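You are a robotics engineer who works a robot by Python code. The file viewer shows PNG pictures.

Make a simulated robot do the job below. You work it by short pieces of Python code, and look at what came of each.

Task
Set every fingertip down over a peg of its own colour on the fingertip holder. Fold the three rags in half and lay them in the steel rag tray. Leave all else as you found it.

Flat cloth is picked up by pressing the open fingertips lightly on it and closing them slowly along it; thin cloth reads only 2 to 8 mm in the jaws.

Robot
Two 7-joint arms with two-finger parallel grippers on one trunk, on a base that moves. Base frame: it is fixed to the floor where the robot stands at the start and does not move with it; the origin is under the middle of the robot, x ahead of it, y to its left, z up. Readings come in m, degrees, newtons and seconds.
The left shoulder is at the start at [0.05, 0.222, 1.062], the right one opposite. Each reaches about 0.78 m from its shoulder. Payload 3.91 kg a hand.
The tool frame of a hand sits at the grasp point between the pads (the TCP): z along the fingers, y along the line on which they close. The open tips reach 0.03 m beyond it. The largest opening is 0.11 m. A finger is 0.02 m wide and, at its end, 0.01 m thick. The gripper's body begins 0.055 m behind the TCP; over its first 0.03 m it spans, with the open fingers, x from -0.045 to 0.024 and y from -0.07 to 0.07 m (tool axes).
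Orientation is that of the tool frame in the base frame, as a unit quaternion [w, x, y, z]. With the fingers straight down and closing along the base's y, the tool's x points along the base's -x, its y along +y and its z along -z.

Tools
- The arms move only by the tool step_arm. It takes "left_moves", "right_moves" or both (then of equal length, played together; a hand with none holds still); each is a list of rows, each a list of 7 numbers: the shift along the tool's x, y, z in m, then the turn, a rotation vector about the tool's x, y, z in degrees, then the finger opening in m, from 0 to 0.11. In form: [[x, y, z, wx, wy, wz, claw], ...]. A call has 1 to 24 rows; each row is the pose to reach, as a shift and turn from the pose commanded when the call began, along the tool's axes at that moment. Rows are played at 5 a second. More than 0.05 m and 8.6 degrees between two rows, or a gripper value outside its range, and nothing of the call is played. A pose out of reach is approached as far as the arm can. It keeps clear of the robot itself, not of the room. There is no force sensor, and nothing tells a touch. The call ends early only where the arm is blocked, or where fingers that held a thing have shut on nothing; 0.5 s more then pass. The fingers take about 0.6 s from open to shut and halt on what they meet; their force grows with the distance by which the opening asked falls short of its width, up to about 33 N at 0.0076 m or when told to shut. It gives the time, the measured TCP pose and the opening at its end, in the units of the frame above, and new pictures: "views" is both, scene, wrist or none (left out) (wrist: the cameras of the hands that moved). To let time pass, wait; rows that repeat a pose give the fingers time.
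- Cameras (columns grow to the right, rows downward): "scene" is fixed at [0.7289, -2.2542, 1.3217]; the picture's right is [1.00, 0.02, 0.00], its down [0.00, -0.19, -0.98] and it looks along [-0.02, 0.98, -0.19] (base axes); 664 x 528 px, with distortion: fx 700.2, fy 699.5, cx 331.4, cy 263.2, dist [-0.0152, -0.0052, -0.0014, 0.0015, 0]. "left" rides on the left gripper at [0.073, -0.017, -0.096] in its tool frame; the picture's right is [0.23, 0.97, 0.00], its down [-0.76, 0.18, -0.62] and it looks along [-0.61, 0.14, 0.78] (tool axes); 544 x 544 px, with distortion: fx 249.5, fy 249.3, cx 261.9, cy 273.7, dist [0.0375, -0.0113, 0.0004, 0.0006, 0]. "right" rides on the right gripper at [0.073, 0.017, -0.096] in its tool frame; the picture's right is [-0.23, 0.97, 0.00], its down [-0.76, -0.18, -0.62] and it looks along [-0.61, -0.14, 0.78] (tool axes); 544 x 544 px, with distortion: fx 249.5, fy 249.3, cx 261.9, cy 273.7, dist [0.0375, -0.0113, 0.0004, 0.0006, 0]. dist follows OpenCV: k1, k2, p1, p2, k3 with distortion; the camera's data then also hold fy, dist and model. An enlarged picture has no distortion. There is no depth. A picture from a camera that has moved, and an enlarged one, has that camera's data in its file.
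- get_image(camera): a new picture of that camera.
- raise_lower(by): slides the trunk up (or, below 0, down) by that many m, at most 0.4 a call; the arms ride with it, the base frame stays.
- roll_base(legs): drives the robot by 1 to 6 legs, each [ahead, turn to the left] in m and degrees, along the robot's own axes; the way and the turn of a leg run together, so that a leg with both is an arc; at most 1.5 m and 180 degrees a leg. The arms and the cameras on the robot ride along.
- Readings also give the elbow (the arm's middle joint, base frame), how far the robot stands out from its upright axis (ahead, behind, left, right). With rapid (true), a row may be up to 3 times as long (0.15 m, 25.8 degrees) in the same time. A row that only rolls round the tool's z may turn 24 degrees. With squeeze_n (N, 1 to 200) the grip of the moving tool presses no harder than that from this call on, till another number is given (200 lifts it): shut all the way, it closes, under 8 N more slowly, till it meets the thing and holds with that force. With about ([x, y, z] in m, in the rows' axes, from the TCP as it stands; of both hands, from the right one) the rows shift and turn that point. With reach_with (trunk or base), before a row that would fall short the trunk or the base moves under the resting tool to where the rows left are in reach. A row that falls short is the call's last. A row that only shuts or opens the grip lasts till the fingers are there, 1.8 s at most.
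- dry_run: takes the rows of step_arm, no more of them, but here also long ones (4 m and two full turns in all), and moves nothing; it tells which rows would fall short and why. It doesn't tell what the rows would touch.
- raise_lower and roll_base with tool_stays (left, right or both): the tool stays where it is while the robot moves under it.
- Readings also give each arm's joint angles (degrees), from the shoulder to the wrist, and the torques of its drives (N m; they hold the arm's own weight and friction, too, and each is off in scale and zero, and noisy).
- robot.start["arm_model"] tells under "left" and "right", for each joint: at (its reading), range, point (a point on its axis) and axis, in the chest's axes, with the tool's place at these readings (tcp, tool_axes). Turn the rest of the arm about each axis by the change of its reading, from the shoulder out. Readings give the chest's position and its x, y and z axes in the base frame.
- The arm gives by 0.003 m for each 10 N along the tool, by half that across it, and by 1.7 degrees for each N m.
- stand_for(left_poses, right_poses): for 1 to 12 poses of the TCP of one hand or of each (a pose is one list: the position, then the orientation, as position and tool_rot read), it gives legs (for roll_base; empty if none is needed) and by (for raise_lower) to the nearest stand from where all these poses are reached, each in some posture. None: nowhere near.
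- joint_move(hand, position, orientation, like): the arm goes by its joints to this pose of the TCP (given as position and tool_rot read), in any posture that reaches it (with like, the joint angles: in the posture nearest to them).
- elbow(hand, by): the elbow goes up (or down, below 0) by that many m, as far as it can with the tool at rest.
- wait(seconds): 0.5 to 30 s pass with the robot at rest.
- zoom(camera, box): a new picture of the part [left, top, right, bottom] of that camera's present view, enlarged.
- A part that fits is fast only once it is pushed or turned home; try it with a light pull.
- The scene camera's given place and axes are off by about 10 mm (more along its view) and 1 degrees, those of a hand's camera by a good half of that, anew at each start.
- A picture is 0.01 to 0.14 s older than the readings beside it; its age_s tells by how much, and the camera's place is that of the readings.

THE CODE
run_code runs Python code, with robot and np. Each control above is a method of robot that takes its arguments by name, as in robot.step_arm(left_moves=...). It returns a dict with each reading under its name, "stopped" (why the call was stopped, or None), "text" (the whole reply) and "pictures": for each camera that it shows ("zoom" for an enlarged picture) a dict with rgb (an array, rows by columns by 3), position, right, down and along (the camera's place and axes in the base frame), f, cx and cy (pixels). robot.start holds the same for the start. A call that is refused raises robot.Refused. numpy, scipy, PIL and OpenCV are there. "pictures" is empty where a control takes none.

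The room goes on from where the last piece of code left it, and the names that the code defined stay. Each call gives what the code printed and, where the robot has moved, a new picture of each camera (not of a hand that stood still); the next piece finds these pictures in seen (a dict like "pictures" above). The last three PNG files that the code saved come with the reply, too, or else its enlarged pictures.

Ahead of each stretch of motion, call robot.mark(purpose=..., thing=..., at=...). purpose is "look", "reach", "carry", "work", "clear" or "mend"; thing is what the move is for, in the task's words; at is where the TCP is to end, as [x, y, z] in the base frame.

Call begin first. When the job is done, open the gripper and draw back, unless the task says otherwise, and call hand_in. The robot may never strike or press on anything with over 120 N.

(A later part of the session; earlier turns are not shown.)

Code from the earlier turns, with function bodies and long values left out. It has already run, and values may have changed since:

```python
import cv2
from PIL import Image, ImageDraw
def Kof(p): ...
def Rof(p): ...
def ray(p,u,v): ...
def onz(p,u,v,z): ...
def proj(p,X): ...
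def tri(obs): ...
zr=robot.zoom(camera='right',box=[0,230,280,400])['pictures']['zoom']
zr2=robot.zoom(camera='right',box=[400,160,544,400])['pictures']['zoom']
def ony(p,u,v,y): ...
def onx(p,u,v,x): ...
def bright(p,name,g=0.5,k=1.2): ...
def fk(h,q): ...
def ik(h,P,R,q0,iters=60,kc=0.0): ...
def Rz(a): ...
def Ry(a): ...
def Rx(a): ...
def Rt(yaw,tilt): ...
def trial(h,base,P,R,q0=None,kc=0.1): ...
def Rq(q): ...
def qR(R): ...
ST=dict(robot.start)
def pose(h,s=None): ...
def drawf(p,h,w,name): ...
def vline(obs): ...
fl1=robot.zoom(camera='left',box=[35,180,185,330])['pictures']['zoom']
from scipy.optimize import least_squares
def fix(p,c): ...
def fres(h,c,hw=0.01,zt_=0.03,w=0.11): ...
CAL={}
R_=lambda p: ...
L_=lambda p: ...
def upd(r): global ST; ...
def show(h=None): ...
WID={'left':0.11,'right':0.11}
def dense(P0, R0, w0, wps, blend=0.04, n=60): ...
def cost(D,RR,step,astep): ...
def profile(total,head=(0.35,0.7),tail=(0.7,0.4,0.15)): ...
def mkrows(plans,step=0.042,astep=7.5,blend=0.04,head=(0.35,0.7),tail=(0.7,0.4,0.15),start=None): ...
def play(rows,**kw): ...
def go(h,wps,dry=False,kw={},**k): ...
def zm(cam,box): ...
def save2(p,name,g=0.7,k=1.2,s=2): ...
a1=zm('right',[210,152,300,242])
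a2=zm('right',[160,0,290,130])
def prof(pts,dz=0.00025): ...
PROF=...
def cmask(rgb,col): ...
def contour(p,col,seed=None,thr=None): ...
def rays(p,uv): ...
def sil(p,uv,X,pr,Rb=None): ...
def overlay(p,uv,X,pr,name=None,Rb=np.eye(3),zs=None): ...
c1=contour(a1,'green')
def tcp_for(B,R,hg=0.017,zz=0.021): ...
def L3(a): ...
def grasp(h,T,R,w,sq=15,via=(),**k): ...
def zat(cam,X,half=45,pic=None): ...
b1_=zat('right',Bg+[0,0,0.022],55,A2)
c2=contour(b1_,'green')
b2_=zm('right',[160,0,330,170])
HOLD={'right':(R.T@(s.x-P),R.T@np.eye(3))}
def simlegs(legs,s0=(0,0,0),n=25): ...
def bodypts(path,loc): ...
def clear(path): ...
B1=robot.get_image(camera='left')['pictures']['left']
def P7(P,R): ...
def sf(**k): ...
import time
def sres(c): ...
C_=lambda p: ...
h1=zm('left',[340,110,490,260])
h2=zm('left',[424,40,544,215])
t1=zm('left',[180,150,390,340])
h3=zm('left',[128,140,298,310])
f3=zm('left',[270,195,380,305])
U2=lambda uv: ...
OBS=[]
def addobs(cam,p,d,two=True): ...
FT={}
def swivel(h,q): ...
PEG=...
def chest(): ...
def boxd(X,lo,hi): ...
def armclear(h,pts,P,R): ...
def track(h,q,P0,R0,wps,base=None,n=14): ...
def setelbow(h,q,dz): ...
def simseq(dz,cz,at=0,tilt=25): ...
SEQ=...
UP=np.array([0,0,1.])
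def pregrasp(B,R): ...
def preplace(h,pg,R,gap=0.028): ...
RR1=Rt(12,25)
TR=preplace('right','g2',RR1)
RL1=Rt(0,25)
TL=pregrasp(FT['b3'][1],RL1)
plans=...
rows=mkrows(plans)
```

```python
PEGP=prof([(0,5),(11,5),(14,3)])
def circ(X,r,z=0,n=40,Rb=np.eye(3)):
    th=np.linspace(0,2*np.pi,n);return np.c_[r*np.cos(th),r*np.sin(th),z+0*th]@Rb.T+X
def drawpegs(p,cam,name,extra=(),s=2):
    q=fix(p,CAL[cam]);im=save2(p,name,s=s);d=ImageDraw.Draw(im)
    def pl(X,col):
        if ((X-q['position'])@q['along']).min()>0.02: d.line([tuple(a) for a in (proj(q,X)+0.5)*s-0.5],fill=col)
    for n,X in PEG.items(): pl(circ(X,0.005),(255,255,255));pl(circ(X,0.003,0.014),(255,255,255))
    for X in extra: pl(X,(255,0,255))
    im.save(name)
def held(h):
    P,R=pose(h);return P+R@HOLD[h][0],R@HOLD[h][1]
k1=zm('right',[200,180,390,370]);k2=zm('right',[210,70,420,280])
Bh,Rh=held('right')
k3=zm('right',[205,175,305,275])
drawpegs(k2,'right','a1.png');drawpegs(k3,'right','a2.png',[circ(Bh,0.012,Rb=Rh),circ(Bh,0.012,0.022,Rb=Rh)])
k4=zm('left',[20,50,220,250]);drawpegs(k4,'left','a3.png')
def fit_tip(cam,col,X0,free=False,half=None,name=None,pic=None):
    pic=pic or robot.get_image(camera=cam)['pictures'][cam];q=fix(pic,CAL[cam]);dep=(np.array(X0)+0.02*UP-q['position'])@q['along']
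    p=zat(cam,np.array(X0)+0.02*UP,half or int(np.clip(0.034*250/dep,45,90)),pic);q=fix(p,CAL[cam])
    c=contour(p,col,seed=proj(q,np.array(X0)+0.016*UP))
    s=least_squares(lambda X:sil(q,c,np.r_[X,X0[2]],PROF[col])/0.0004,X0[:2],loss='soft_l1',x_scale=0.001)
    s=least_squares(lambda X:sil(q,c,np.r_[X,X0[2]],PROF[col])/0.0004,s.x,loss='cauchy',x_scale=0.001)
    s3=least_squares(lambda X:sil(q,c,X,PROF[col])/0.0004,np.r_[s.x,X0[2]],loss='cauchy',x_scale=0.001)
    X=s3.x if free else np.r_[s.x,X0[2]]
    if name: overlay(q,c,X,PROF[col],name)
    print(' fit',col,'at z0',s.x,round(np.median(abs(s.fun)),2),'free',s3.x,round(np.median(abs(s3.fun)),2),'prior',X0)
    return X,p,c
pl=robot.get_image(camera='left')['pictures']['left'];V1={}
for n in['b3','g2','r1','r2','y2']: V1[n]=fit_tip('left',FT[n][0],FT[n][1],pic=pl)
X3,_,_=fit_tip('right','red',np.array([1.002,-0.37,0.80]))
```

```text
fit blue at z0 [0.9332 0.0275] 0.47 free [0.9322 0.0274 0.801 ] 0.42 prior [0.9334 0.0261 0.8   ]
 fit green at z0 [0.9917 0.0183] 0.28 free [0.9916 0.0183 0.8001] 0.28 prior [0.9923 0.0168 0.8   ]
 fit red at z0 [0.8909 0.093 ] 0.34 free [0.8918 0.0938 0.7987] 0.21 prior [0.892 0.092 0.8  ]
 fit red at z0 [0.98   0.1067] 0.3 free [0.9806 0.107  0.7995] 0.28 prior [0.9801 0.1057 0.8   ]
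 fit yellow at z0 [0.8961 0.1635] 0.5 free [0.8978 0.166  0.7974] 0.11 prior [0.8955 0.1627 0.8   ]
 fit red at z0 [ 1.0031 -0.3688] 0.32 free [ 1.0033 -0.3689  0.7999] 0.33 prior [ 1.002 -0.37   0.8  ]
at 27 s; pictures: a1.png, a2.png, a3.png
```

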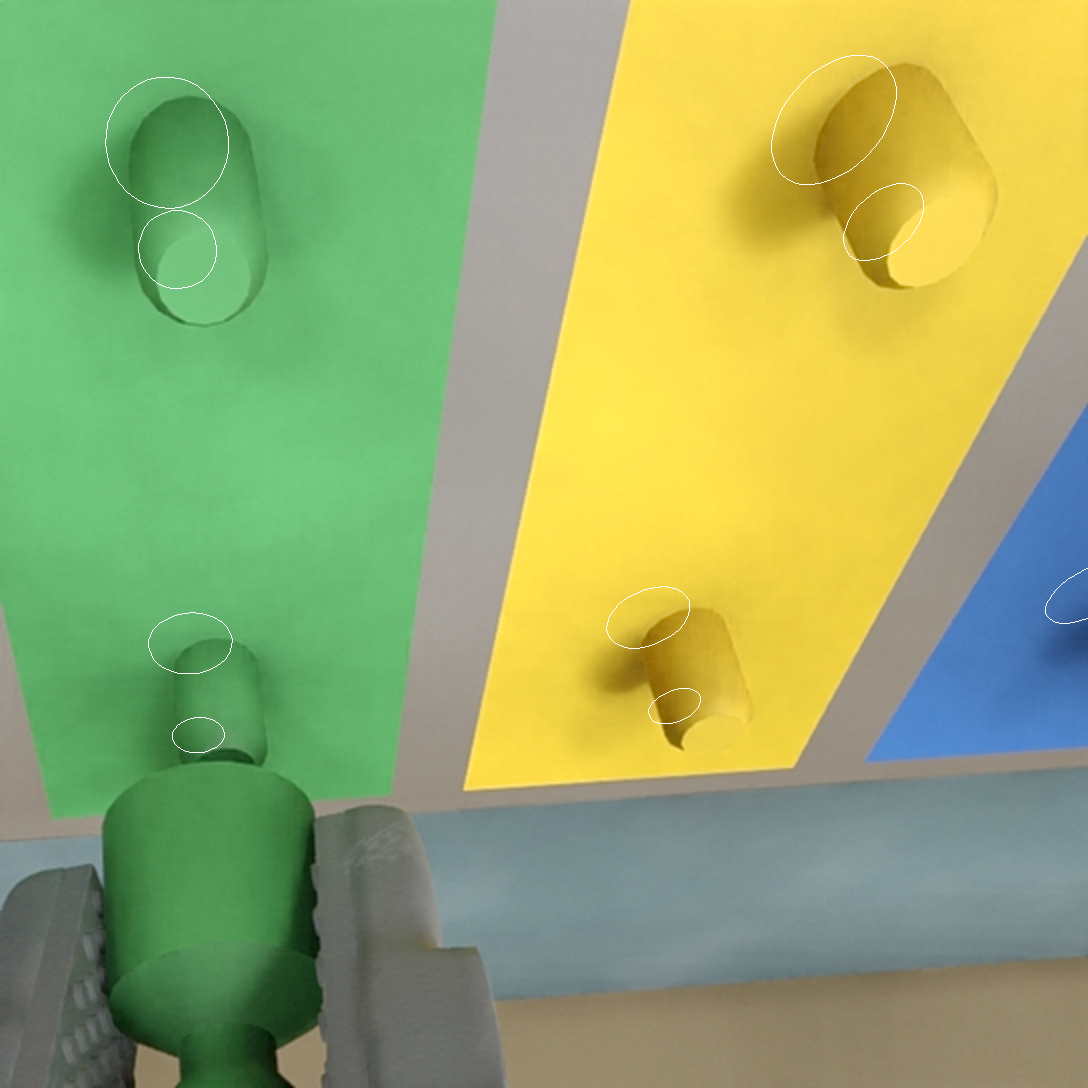

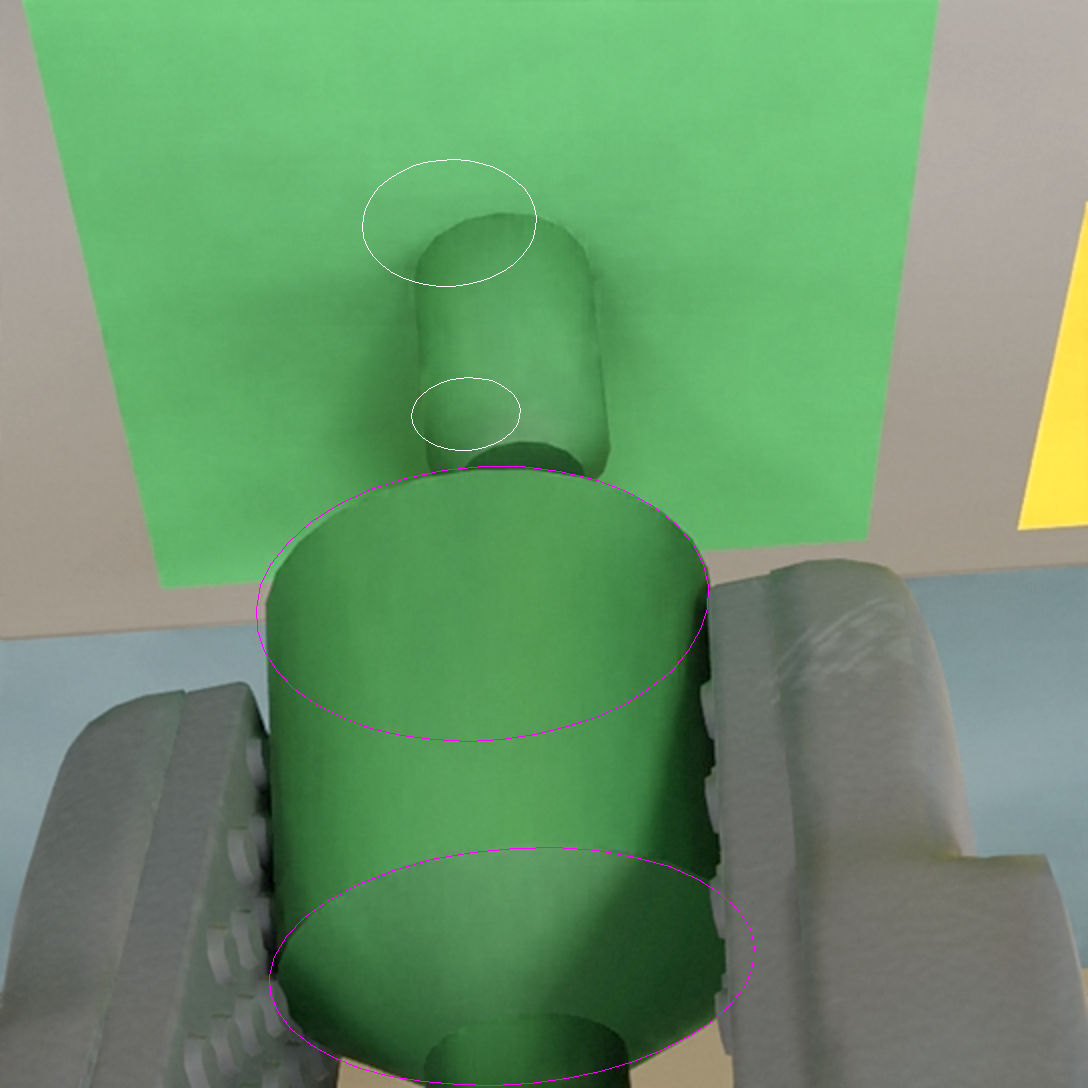

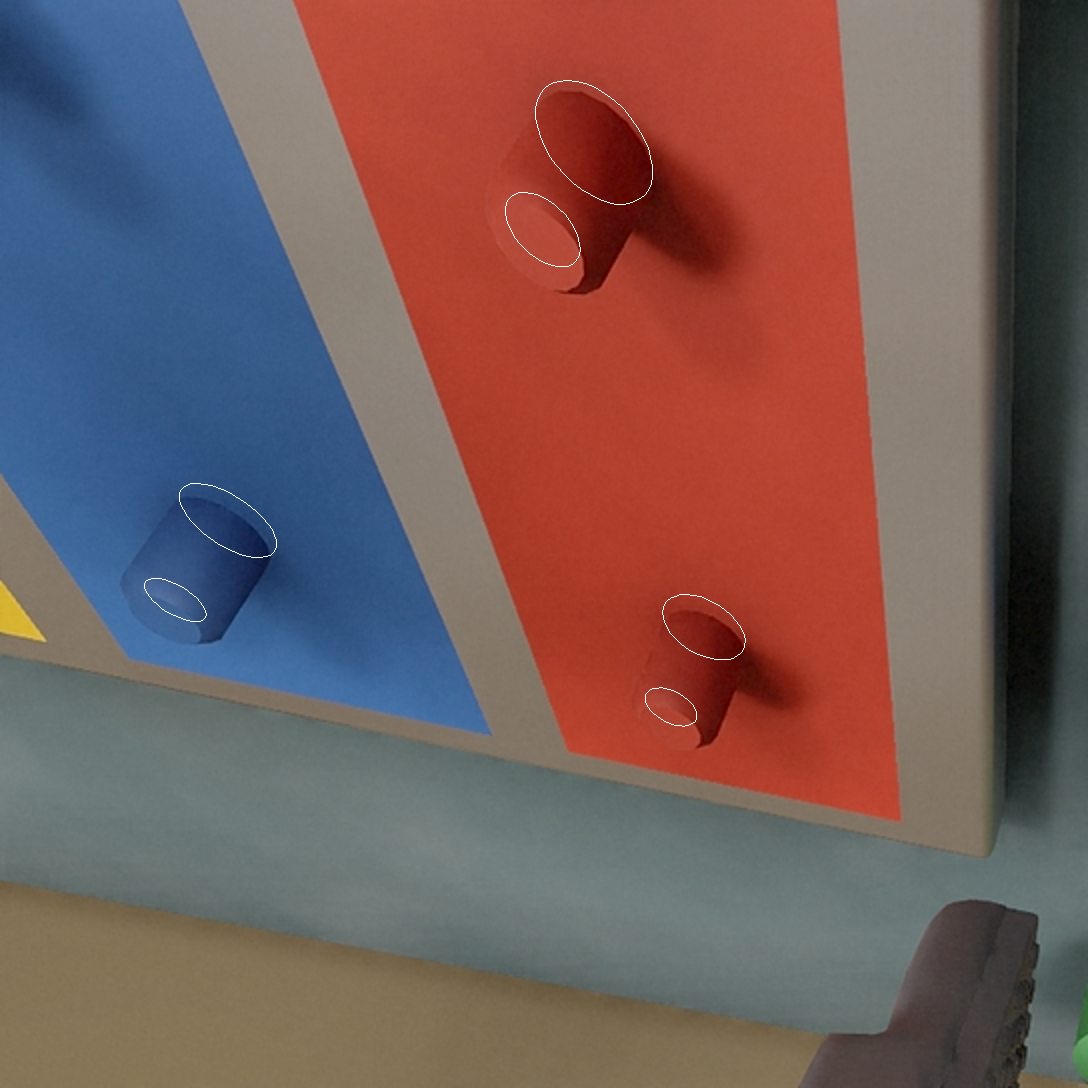

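```python
from scipy.ndimage import map_coordinates
HM=np.array([0.8192,-0.214,0.807,0.0,0.056,0.023,-0.038,0.1385,0.0145]) # x0,y0,z,theta,pitch,halfwidth,xs,xe,peg height
def hpt(H,a,b,z=0): 
    a=np.atleast_1d(a);b=np.atleast_1d(b);c,s_=np.cos(H[3]),np.sin(H[3]);return np.c_[H[0]+c*a-s_*b,H[1]+s_*a+c*b,H[2]+z+0*a]
def edge_model(H,E): # E rows: stripe, kind(0,1 long; 2,3 short), t
    k,kind,t=E[:,0],E[:,1],E[:,2]
    a=np.where(kind<2,H[6]+t*(H[7]-H[6]),np.where(kind==2,H[6],H[7]));b=k*H[4]+H[5]*np.where(kind==0,-1,np.where(kind==1,1,2*t-1))
    na=np.where(kind==2,-1,np.where(kind==3,1,0.));nb=np.where(kind==0,-1,np.where(kind==1,1,0.))
    X=hpt(H,a,b);return X,hpt(H,a+na*0.001,b+nb*0.001)-X,hpt(H,a+nb*0.001,b-na*0.001)-X
EALL=np.array([(k,kind,t) for k in range(4) for kind in range(4) for t in(np.linspace(0.02,0.98,30) if kind<2 else np.linspace(0.1,0.9,9))])
COLS=['green','yellow','blue','red']
def find_edges(p,q,H,srch=0.0045):
    X,N,T=edge_model(H,EALL);img=cv2.GaussianBlur(p['rgb'].astype(np.float32),(0,0),0.8);Hh,W=img.shape[:2];out=[];uvs=[]
    for e,x,n in zip(EALL,X,N):
        if (x-q['position'])@q['along']<0.04: continue
        ts=np.linspace(-srch,srch,73)/0.001;uv=proj(q,x+ts[:,None]*n)
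        if uv.min()<2 or uv[:,0].max()>W-3 or uv[:,1].max()>Hh-3: continue
        c=np.array([map_coordinates(img[...,j],[uv[:,1],uv[:,0]],order=1) for j in range(3)]).T
        ci,co=c[:5].mean(0),c[-5:].mean(0);sat=lambda v:(v.max()-v.min())/(v.max()+1)
        col=COLS[int(e[0])];ok={'green':ci[1]>1.25*max(ci[0],ci[2]),'yellow':min(ci[0],ci[1])>1.7*ci[2],'blue':ci[2]>1.25*ci[1] and ci[2]>1.6*ci[0],'red':ci[0]>1.8*ci[1]}[col]
        if not ok or sat(co)>0.36 or co[0]<co[2]-2 or co.max()<0.3*ci.max(): continue
        f=(c-ci)@(co-ci)/((co-ci)@(co-ci));i=np.where((f[:-1]<0.5)&(f[1:]>=0.5))[0]
        if len(i)!=1: continue
        i=i[0];w=(0.5-f[i])/(f[i+1]-f[i]);out.append(e);uvs.append(uv[i]*(1-w)+uv[i+1]*w)
    return np.array(out),np.array(uvs)
def edge_res(q,H,E,uv):
    X,N,T=edge_model(H,E);o,d=rays(q,uv);m=np.cross(T,X-o);m/=np.linalg.norm(m,axis=1)[:,None]
    return (m*d).sum(1)*np.linalg.norm(X-o,axis=1)
VIEWS=[] # cam, picture, station, E, uv
def addview(cam,p,st,srch=0.0045):
    E,uv=find_edges(p,fix(p,CAL[cam]),HM,srch);VIEWS.append((cam,p,st,E,uv));return len(E)
k5=zm('right',[140,0,400,260]);k6=zm('right',[330,0,544,240]);k7=zm('left',[0,0,220,220])
print([addview(*a) for a in[('left',h1,0),('left',h2,0),('left',h3,1),('left',k4,2),('left',k7,2),('right',k2,3,0.006),('right',k3,3,0.006),('right',k5,3,0.006),('right',k6,3,0.006)]])
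ims=[]
for cam,p,st,E,uv in[VIEWS[i] for i in(2,4,7,8)]:
    im=Image.fromarray(p['rgb']);d=ImageDraw.Draw(im)
    for u,v in uv:d.ellipse([u-1,v-1,u+1,v+1],fill=(255,0,255))
    ims.append(np.array(im))
Image.fromarray(np.vstack([np.hstack(ims[:2]),np.hstack(ims[2:])])).save('a1.png')
```

```text
[207, 244, 311, 69, 86, 48, 14, 68, 32]
at 27 s; pictures: a1.png
```

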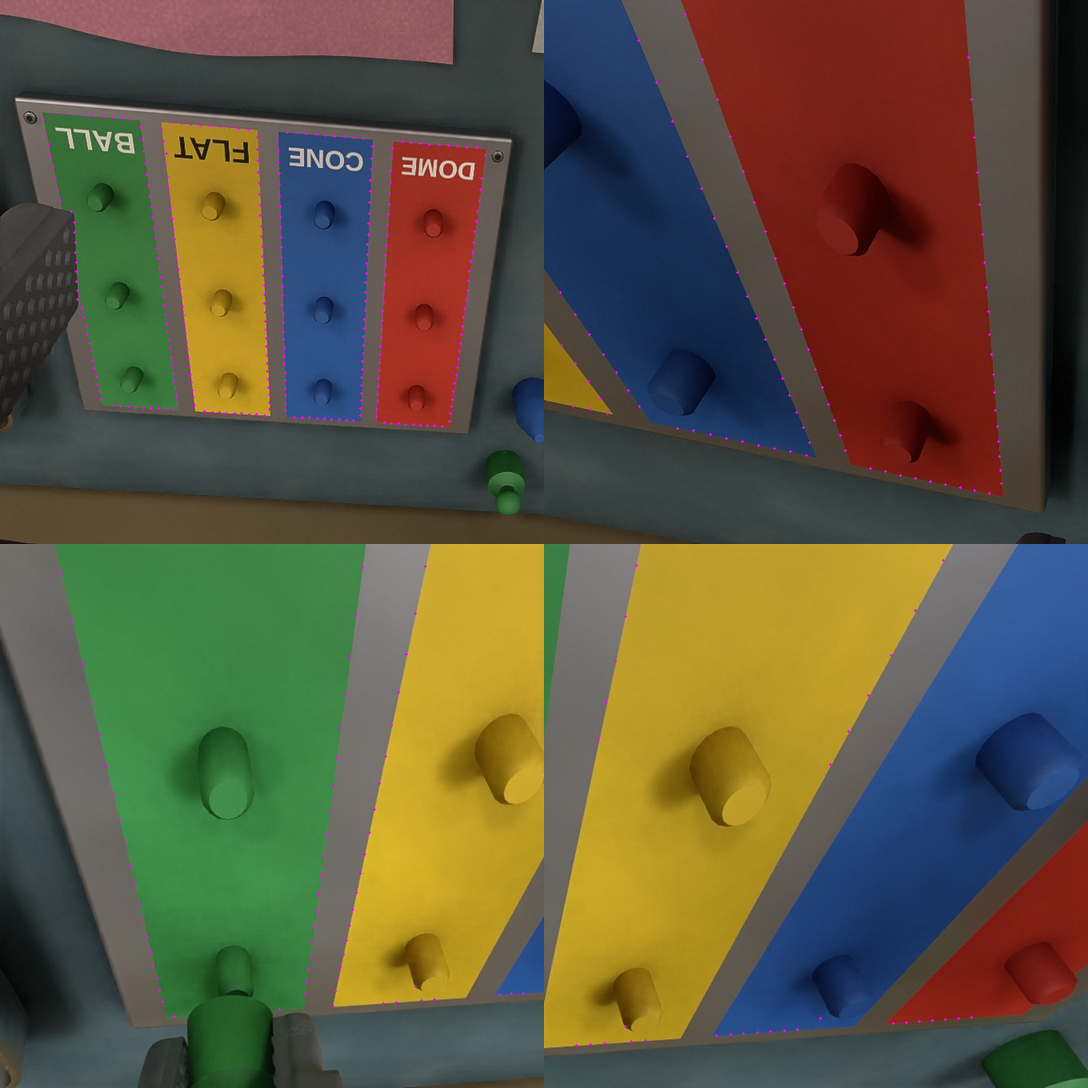

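```python
PT=[(n,c,p,uv,{id(h1):0,id(h2):0,id(h3):1}[id(p)]) for n,c,p,uv in OBS if n[0]!='S']+[(n,'right',k2,U2(uv),3) for n,uv in dict(g1=(204,275),y1=(936,241),y2=(714,734)).items()]
def pegX(H,n,z=0): return hpt(H,int(n[1])*H[4],'gybr'.index(n[0])*H[4],z)[0]
# free points seen from several stations: name -> [(cam,pic,uv,station)]
FP={'pinkc1':[('right',zr,(398,181),4),('right',a2,U2((898,352)),5),('right',b2_,U2((688,497)),6),('left',B1,U2((411,273)),7)],
    'yelc2':[('right',zr,(342,191),4),('right',a2,U2((138,580)),5),('left',B1,U2((366,311)),7)],
    'whc1':[('right',zr2,(269,149),4),('left',fl1,U2((548,276)),8)]}
P6,R6=pose('right',{'right_position':[0.5534,-0.3078,0.8368],'right_tool_rot':[0.217,0.002,0.976,-0.003]})
SIL=[('g','green',[('right',a1,c1[::3],5),('right',b1_,c2[::3],6)])]
for n,p0,seed in[('b3',f3,(250,720)),('g2',f3,(160,930))]:
    SIL.append((n,FT[n][0],[('left',p0,contour(p0,FT[n][0],seed=U2(seed))[::3],1),('left',V1[n][1],V1[n][2][::3],2)]))
def BA(ns,verbose=True):
    global HM
    x0=np.r_[CAL['left'],CAL['right'],HM,np.zeros(6*ns),[0.491,-0.284,0.80,0.491,-0.329,0.80,0.485,0.012,0.80],[0.562,-0.308,0.933,0.027,0.992,0.018],0.80]
    def res(x):
        cal={'left':x[:6],'right':x[6:12]};H=x[12:21];S=x[21:21+6*ns].reshape(-1,6);o=21+6*ns;FX=x[o:o+9].reshape(3,3);SX=x[o+9:o+15].reshape(3,2);zt=x[-1]
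        F=lambda cam,p,st:fix(p,cal[cam]+S[st]);r=[]
        for cam,p,st,E,uv in VIEWS:
            if len(E): r.append(edge_res(F(cam,p,st),H,E,uv)/0.0002)
        for n,cam,p,uv,st in PT:
            q=F(cam,p,st);X=pegX(H,n,H[8]);r.append((proj(q,X)-uv)*((X-q['position'])@q['along'])/q['f']/0.0003)
        for X,ob in zip(FX,FP.values()):
            for cam,p,uv,st in ob:
                q=F(cam,p,st);r.append((proj(q,X)-uv)*((X-q['position'])@q['along'])/q['f']/0.0007)
            r.append([(X[2]-zt-0.001)/0.001])
        for X,(n,col,ob) in zip(SX,SIL):
            for cam,p,c,st in ob: r.append(sil(F(cam,p,st),c,np.r_[X,zt],PROF[col])/0.0006)
        r.append([R6[:,1]@(np.r_[SX[0],0.818]-P6)/0.0004])
        r+=[fres('left',cal['left'],0.0097)*0.7,fres('right',cal['right'],0.0097)*0.7]
        pr=np.r_[x[:3]/0.006,x[3:6]/0.011,x[6:9]/0.006,x[9:12]/0.011,(S[:,:3]/0.0006).ravel(),(S[:,3:]/0.002).ravel()]
        r=np.concatenate(r);r=np.sign(r)*np.sqrt(2*(np.sqrt(1+r*r)-1));return np.r_[r,pr]
    s=least_squares(res,x0,x_scale=0.001,max_nfev=30)
    x=s.x;cov=np.sqrt(np.diag(np.linalg.inv(s.jac.T@s.jac)))
    if verbose:
        for h,i in(('left',0),('right',6)): print(h,x[i:i+3]*1000,np.degrees(x[i+3:i+6]),'sd',cov[i:i+3]*1000,np.degrees(cov[i+3:i+6]))
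        print('H',x[12:21],'sd',cov[12:21]*1000);S=x[21:21+6*ns].reshape(-1,6);print(np.round(np.c_[S[:,:3]*1000,np.degrees(S[:,3:])],2));print(x[21+6*ns:],np.sqrt(np.mean(s.fun**2)))
    return x
t0=time.time();xb=BA(9);print(time.time()-t0)
```

```text
left [ 8.8821  0.4285 -7.2312] [-0.0206 -0.2507 -0.3055] sd [0.2645 0.277  0.3599] [0.0794 0.0833 0.0774]
right [ 5.9785 -5.0998  0.3009] [-0.0779  0.1219  0.3542] sd [0.3053 0.3548 0.3631] [0.1235 0.1088 0.0897]
H [ 0.8168 -0.2125  0.8117  0.001   0.0557  0.0229 -0.0374  0.1379  0.0142] sd [0.458  0.3683 0.4901 1.509  0.0766 0.0323 0.1517 0.2565 0.1898]
[[ 1.58 -0.16  0.31  0.03 -0.03  0.  ]
 [-0.18  0.21  0.21  0.01  0.    0.05]
 [-0.66  0.27 -0.97 -0.03 -0.08 -0.03]
 [-0.37 -0.67 -0.47 -0.05  0.11  0.06]
 [-0.04  0.06 -0.19  0.01  0.   -0.01]
 [-0.05 -0.39  0.12 -0.03  0.02 -0.01]
 [ 0.39  0.05 -0.17  0.01 -0.06 -0.03]
 [ 0.15  0.08  0.07  0.03 -0.04 -0.01]
 [-0.21  0.07 -0.11  0.01  0.06  0.02]]
[ 0.4885 -0.2836  0.802   0.4881 -0.3282  0.8021  0.4831  0.0104  0.8012  0.5617 -0.308   0.9321  0.0271  0.9907  0.0181  0.801 ] 0.6912207636335712
7.621522903442383
at 27 s; pictures: none, as the robot has not moved
```

```python
CAL['left']=xb[:6].copy();CAL['right']=xb[6:12].copy();HM=xb[12:21].copy();ZT=0.8007
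HM[4]=0.0559;HM[1]-=0.0003;HM[0]-=0.0002
PEG={n:pegX(HM,n) for n in PEG}
HOLD['right']=(R6.T@(np.array([0.5617,-0.308,0.801])-P6),R6.T);print(HOLD['right'][0])
def local_holder(cam,pg,st=None,name=None):
    pic=robot.get_image(camera=cam)['pictures'][cam];ps=[pic,zat(cam,PEG[pg],130,pic),zat(cam,PEG[pg],70,pic)]
    obs=[]
    for p in ps:
        q=fix(p,CAL[cam]);E,uv=find_edges(p,q,HM,0.004)
        if len(E): obs.append((q,E,uv))
        if st is not None and len(E) and p is not pic: VIEWS.append((cam,p,st,E,uv))
    def res(d):
        H=HM.copy();H[:4]+=d;H[:2]+=pegX(HM,pg)[:2]+d[:2]-pegX(H,pg)[:2]
        r=np.concatenate([edge_res(q,H,E,uv)/0.0003 for q,E,uv in obs]);r=np.sign(r)*np.sqrt(np.log1p(r*r))
        return np.r_[r,d[:3]/0.001,d[3]/0.004]
    s=least_squares(res,np.full(4,1e-5),x_scale=0.001)
    print(' peg',pg,'shift mm',np.round(s.x[:3]*1000,2),'n',[len(o[1]) for o in obs],'rms',round(float(np.sqrt(np.mean(s.fun**2))),2))
    if name:
        Bh,Rh=held(cam);X=PEG[pg]+s.x[:3];drawpegs(ps[2],cam,name,[circ(Bh,0.012,Rb=Rh),circ(Bh,0.012,0.022,Rb=Rh),circ(X,0.005),circ(X,0.0035,0.0142)],s=2)
    return PEG[pg]+s.x[:3]
Xp=local_holder('right','g2',name='a1.png');print(Xp,held('right')[0])
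for n in['b3','g2','r1','r2','y2']:
    X,_,_=fit_tip('left',FT[n][0],np.r_[FT[n][1][:2],ZT],pic=pl,name='a2.png' if n=='b3' else None);FT[n]=(FT[n][0],X)
X3,_,_=fit_tip('right','red',np.array([1.002,-0.37,ZT]));FT['r3']=('red',X3)
```

```text
[0.0077 0.     0.0359]
 peg g2 shift mm [1.42 0.93 0.31] n [137, 62, 39] rms 0.34
[ 0.9299 -0.2118  0.812 ] [ 0.9314 -0.2138  0.8343]
 fit blue at z0 [0.9324 0.0275] 0.46 free [0.9318 0.0275 0.8013] 0.43 prior [0.9334 0.0261 0.8007]
 fit green at z0 [0.9904 0.0186] 0.35 free [0.9912 0.0186 0.8002] 0.27 prior [0.9923 0.0168 0.8007]
 fit red at z0 [0.8901 0.0928] 0.42 free [0.8912 0.0937 0.7991] 0.19 prior [0.892  0.092  0.8007]
 fit red at z0 [0.9786 0.1066] 0.39 free [0.98   0.1073 0.7996] 0.29 prior [0.9801 0.1057 0.8007]
 fit yellow at z0 [0.895  0.1631] 0.44 free [0.8969 0.166  0.7978] 0.11 prior [0.8955 0.1627 0.8007]
 fit red at z0 [ 0.9998 -0.3684] 0.49 free [ 1.0028 -0.3708  0.7994] 0.32 prior [ 1.002  -0.37    0.8007]
at 27 s; pictures: a1.png, a2.png
```

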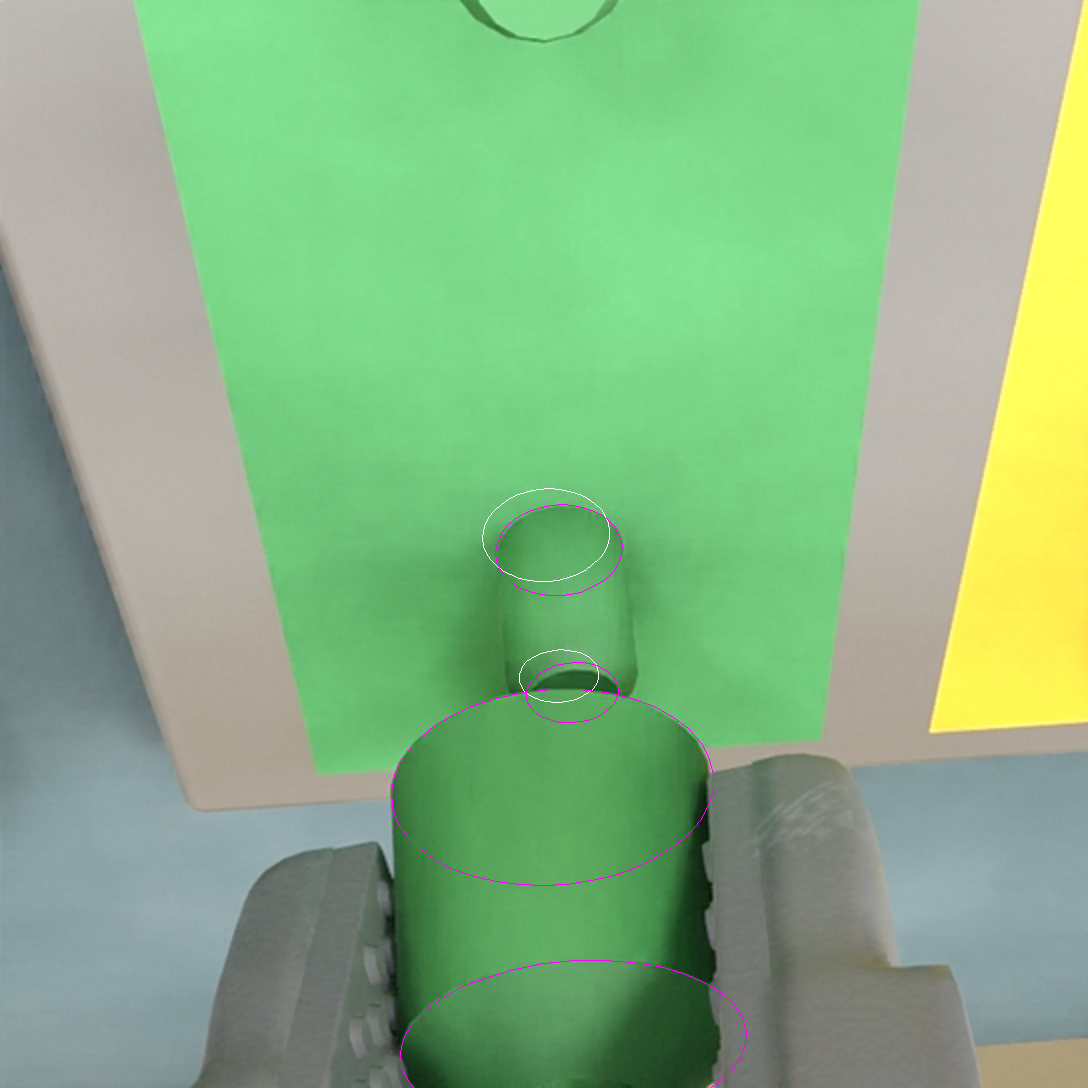

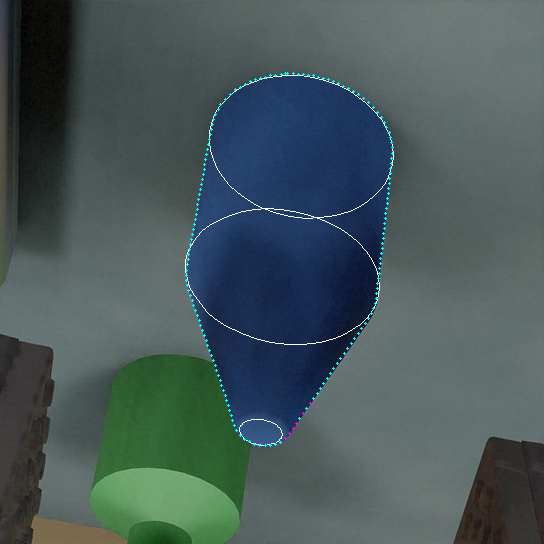

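```python
def wp_place(h,Xp,dz=-0.0004):
    P,R=pose(h);Bh,_=held(h);d=Xp+dz*UP-Bh
    return [(P+[d[0],d[1],-max(Bh[2]-Xp[2]-0.019,0.002)],R,0.0,0.002),(P+d,R,0.0)]
def wp_grasp(h,B,R,w=None):
    P,_=pose(h);T=tcp_for(B,R);w=w or WID[h]
    return [(T-0.022*R[:,2]+0.004*UP,R,w,0.01),(T,R,w)]
rows=mkrows({'right':wp_place('right',Xp),'left':wp_grasp('left',FT['b3'][1],RL1)},step=0.016,head=(0.5,),tail=(0.7,0.4,0.2))
for k in rows: rows[k].append(rows[k][-1][:6]+[0.0])
print(np.round(rows['right_moves'],4))
robot.mark(purpose='carry',thing='green fingertip',at=L3(wp_place('right',Xp)[-1][0]))
r=play(rows,squeeze_n=15);show();print(held('right')[0],Xp)
P,R=pose('left');Bx,_,_=fit_tip('left','blue',FT['b3'][1],name='a2.png',half=55)
k=zat('right',Xp+0.015*UP,60);Bh,Rh=held('right');drawpegs(k,'right','a1.png',[circ(Bh,0.012,Rb=Rh),circ(Bh,0.012,0.022,Rb=Rh)])
local_holder('right','g2')
ks=zm('scene',[365,255,455,315]);save2(ks,'a3.png')
```

```text
[[0.0006 0.0006 0.0006 0.     0.     0.     0.    ]
 [0.0018 0.0017 0.0019 0.     0.     0.     0.    ]
 [0.0046 0.0023 0.0072 0.     0.     0.     0.    ]
 [0.0078 0.0023 0.0141 0.     0.     0.     0.    ]
 [0.0097 0.0023 0.0181 0.     0.     0.     0.    ]
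 [0.0106 0.0023 0.0201 0.     0.     0.     0.    ]
 [0.0106 0.0023 0.0201 0.     0.     0.     0.    ]]
left [0.923, 0.0271, 0.8373] [0.217, -0.001, 0.976, -0.001] w 0.0231 q [92.0, 53.0, -116.8, 91.6, -113.1, 49.3, -120.7] elb [0.648, 0.202, 1.132]
right [0.9216, -0.2134, 0.8481] [0.215, -0.105, 0.971, 0.023] w 0.0229 q [81.9, -3.3, -101.4, 56.3, -109.5, 58.3, -132.4] elb [0.657, -0.44, 1.088]
t 29.8 base [0.3458, -0.21, -8.2] chest [0.3436, -0.2091, 1.1338] stopped None
[ 0.9296 -0.2116  0.8123] [ 0.9299 -0.2118  0.812 ]
 fit blue at z0 [0.9315 0.0269] 0.64 free [0.9337 0.0272 0.7989] 0.86 prior [0.9324 0.0275 0.8007]
 peg g2 shift mm [1.49 0.97 0.1 ] n [126, 50, 26] rms 0.34
at 30 s; pictures: scene, right, left, a2.png, a1.png, a3.png
```

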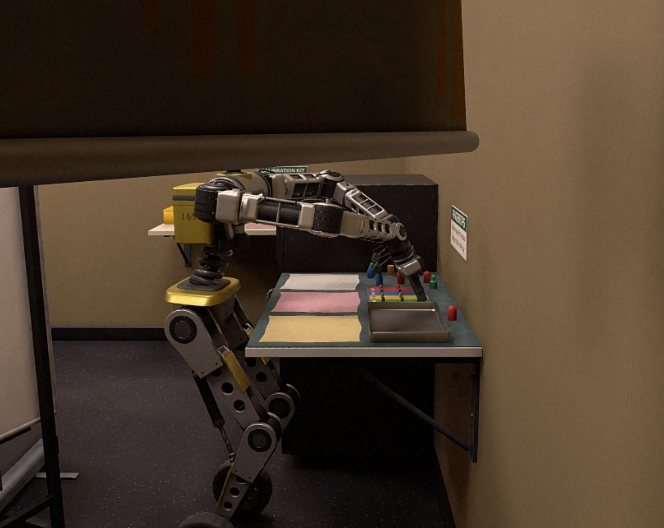

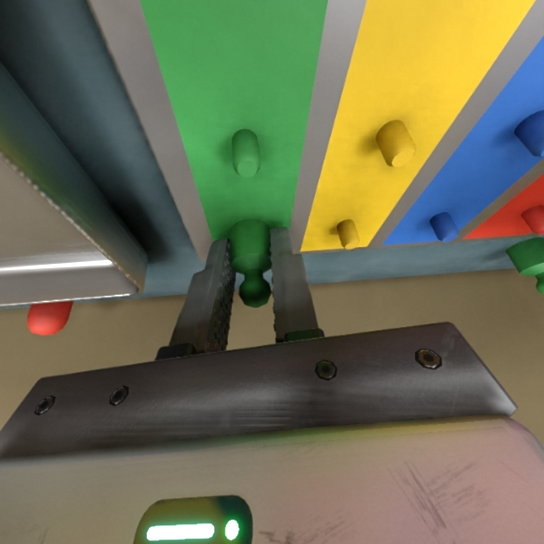

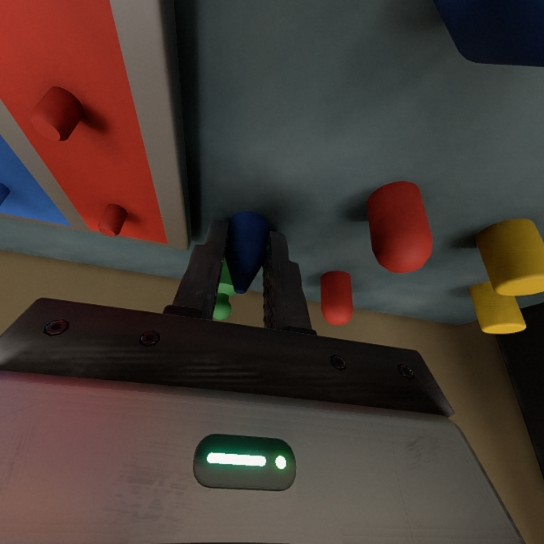

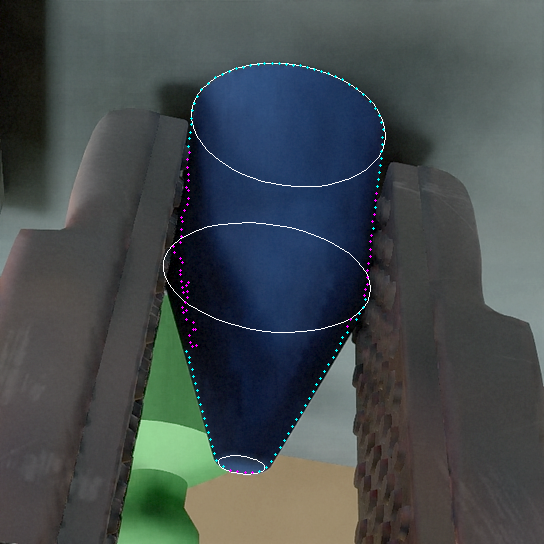

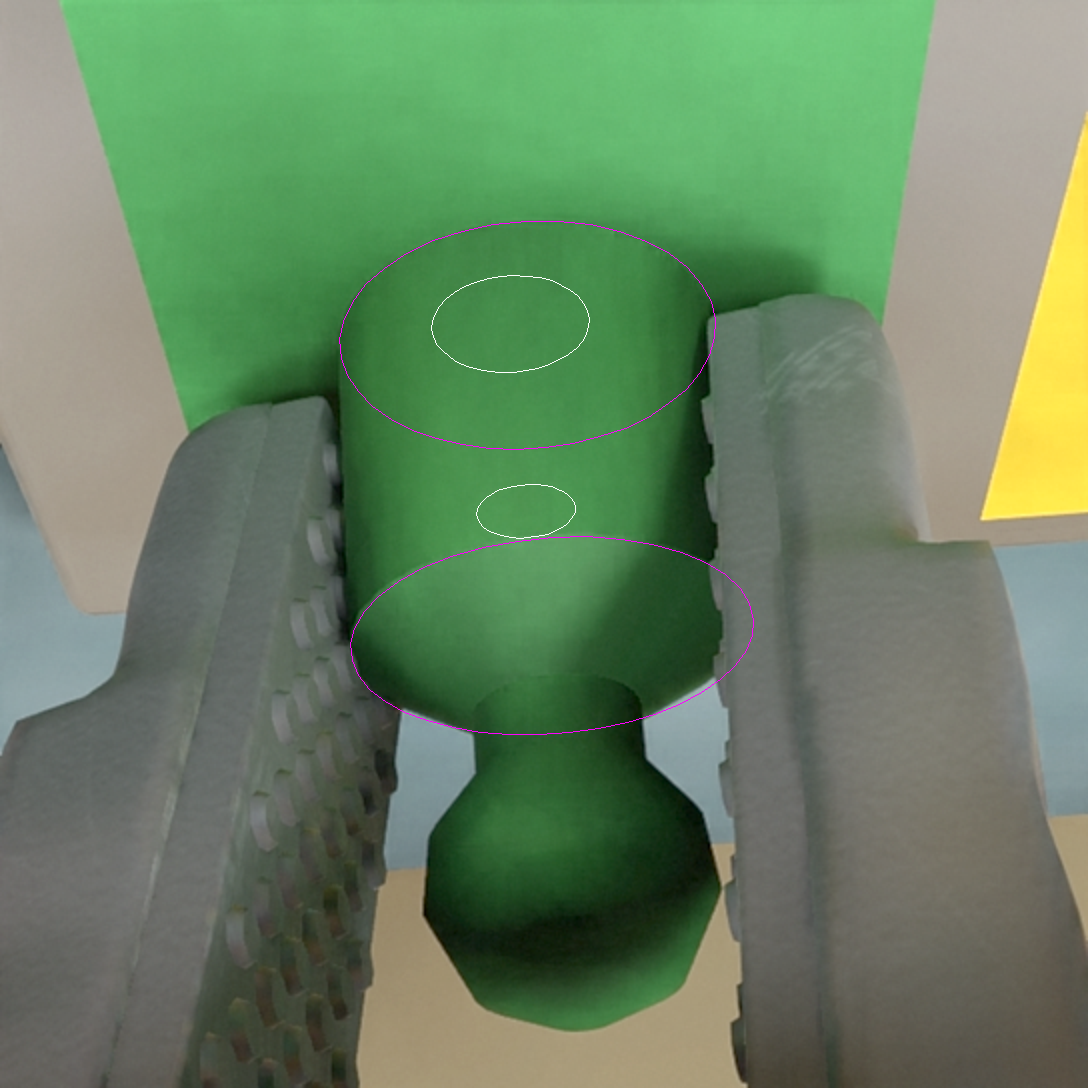

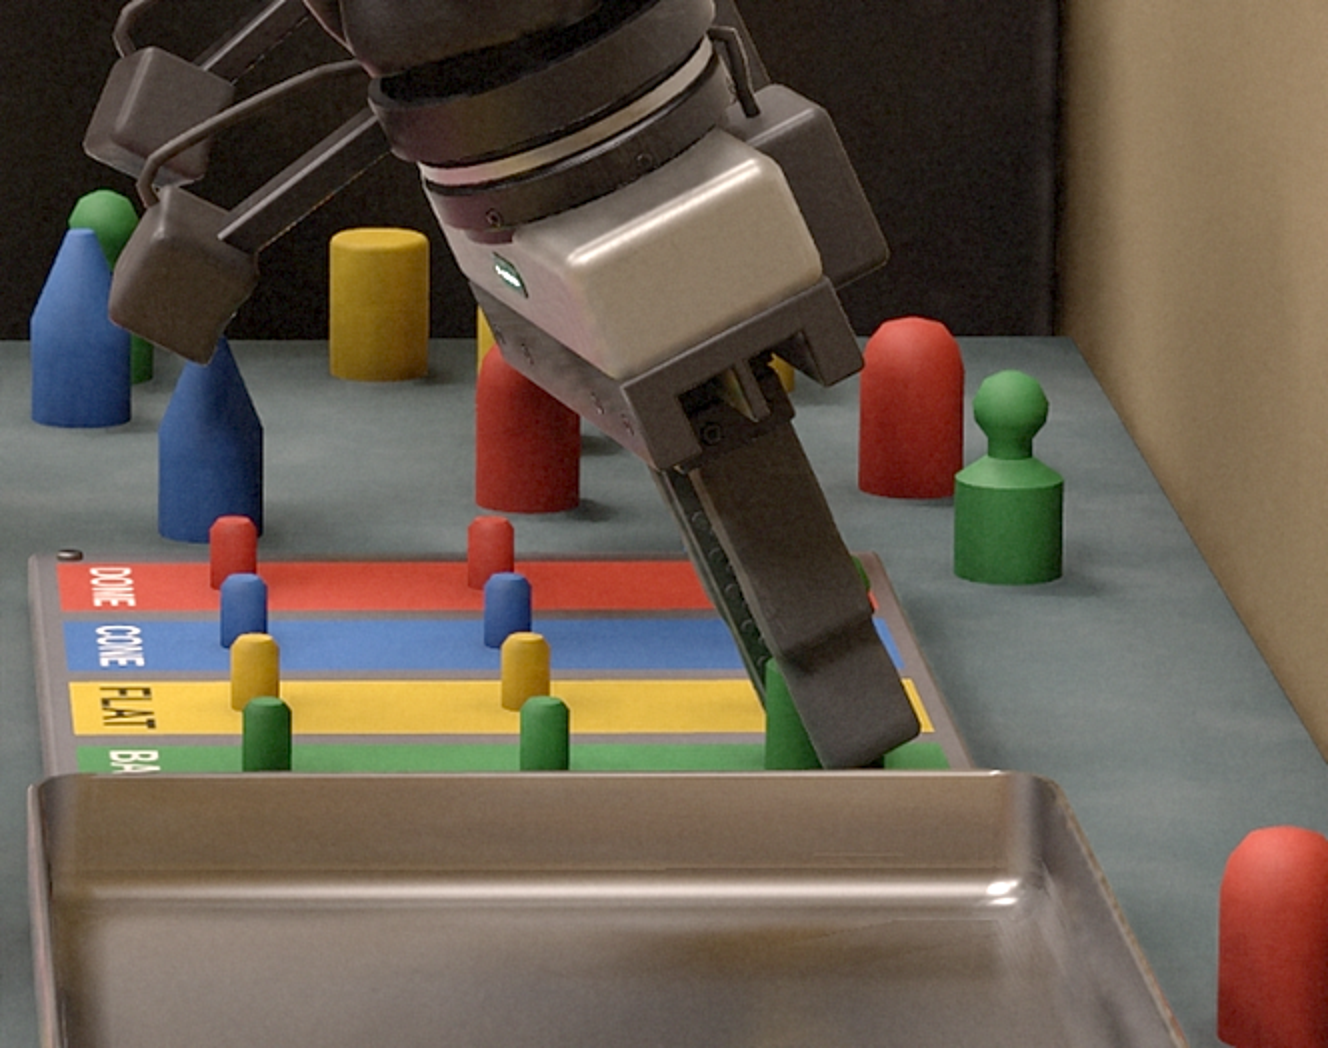

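```python
def sethold(h,B):
    P,R=pose(h);HOLD[h]=(R.T@(B-P),R.T);print(' hold',h,HOLD[h][0])
sethold('left',Bx);WID['left']=0.0
TRAY={}
for n,uv in dict(nl=(762,268),nr=(57,742),fl=(1012,682),f1=(430,971),f2=(798,789),n1=(200,640),n2=(640,335),l1=(800,305),l2=(985,625),r1=(120,800),r2=(300,945)).items(): print(n,onz(L_(t1),*U2(uv),0.831))
def wp_carry(h,pg,R2,zc=0.872):
    P,R=pose(h);Bh,_=held(h);T=preplace(h,pg,R2);o=(R2@HOLD[h][0])[2]
    return [(P+(zc-Bh[2])*UP,R,0.0,0.03),(np.r_[T[:2],zc-o],R2,0.0,0.022),(T,R2,0.0)]
def wp_next(h,B,R2,w=0.044,zc=0.90):
    P,R=pose(h);T=pregrasp(B,R2);A=P-0.02*R[:,2];A[2]=zc
    return [(A,R,w,0.022),(np.r_[T[:2]-0.006*R2[:2,2],zc+0.004],R2,w,0.02),(T,R2,w)]
def with_open(rows,hs,w=0.044):
    out={}
    for k,v in rows.items(): out[k]=[[0,0,0,0,0,0,w if k[:-6] in hs else v[0][6]]]+v
    return out
RR2=Rt(5,27);RL2=Rt(-8,25);WID['right']=0.044
plans={'right':wp_next('right',FT['r3'][1],RR2),'left':wp_carry('left','b2',RL2)}
rows=with_open(mkrows(plans,step=0.034),['right']);print(len(rows['left_moves']),robot.dry_run(**rows)['text'])
robot.mark(purpose='carry',thing='blue fingertip',at=L3(plans['left'][-1][0]))
r=play(rows);show()
Xp=local_holder('left','b2',name='a1.png');print(Xp,held('left')[0])
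X3,_,_=fit_tip('right','red',FT['r3'][1],name='a2.png')
ks=zm('scene',[365,255,465,325]);save2(ks,'a3.png')
```

```text
hold left [ 0.0078 -0.0001  0.0368]
nl [ 0.7685 -0.2876  0.831 ]
nr [ 0.7695 -0.5862  0.831 ]
fl [ 0.962  -0.2877  0.831 ]
f1 [ 0.962  -0.5548  0.831 ]
f2 [ 0.9624 -0.3747  0.831 ]
n1 [ 0.7673 -0.5105  0.831 ]
n2 [ 0.7645 -0.3267  0.831 ]
l1 [ 0.7853 -0.2838  0.831 ]
l2 [ 0.9313 -0.2855  0.831 ]
r1 [ 0.8052 -0.5889  0.831 ]
r2 [ 0.9136 -0.589   0.831 ]
12 every row is in reach
left [0.9198, -0.0998, 0.8752] [0.217, 0.068, 0.974, -0.015] w 0.0231 q [94.8, 38.2, -113.0, 92.4, -110.9, 56.5, -116.1] elb [0.691, 0.138, 1.146]
right [0.9695, -0.3721, 0.8883] [0.233, -0.04, 0.972, 0.009] w 0.0439 q [85.8, 14.4, -98.5, 58.8, -105.1, 57.5, -142.0] elb [0.644, -0.531, 1.109]
t 32.9 base [0.3458, -0.21, -8.2] chest [0.3438, -0.2092, 1.1331] stopped None
 peg b2 shift mm [ 1.5  -0.33 -0.94] n [168, 98, 57] rms 0.36
[ 0.9298 -0.1012  0.8108] [ 0.9282 -0.1011  0.8386]
 fit red at z0 [ 1.0012 -0.3696] 0.3 free [ 1.0025 -0.3697  0.7998] 0.4 prior [ 0.9998 -0.3684  0.8007]
at 33 s; pictures: scene, right, left, a1.png, a2.png, a3.png
```

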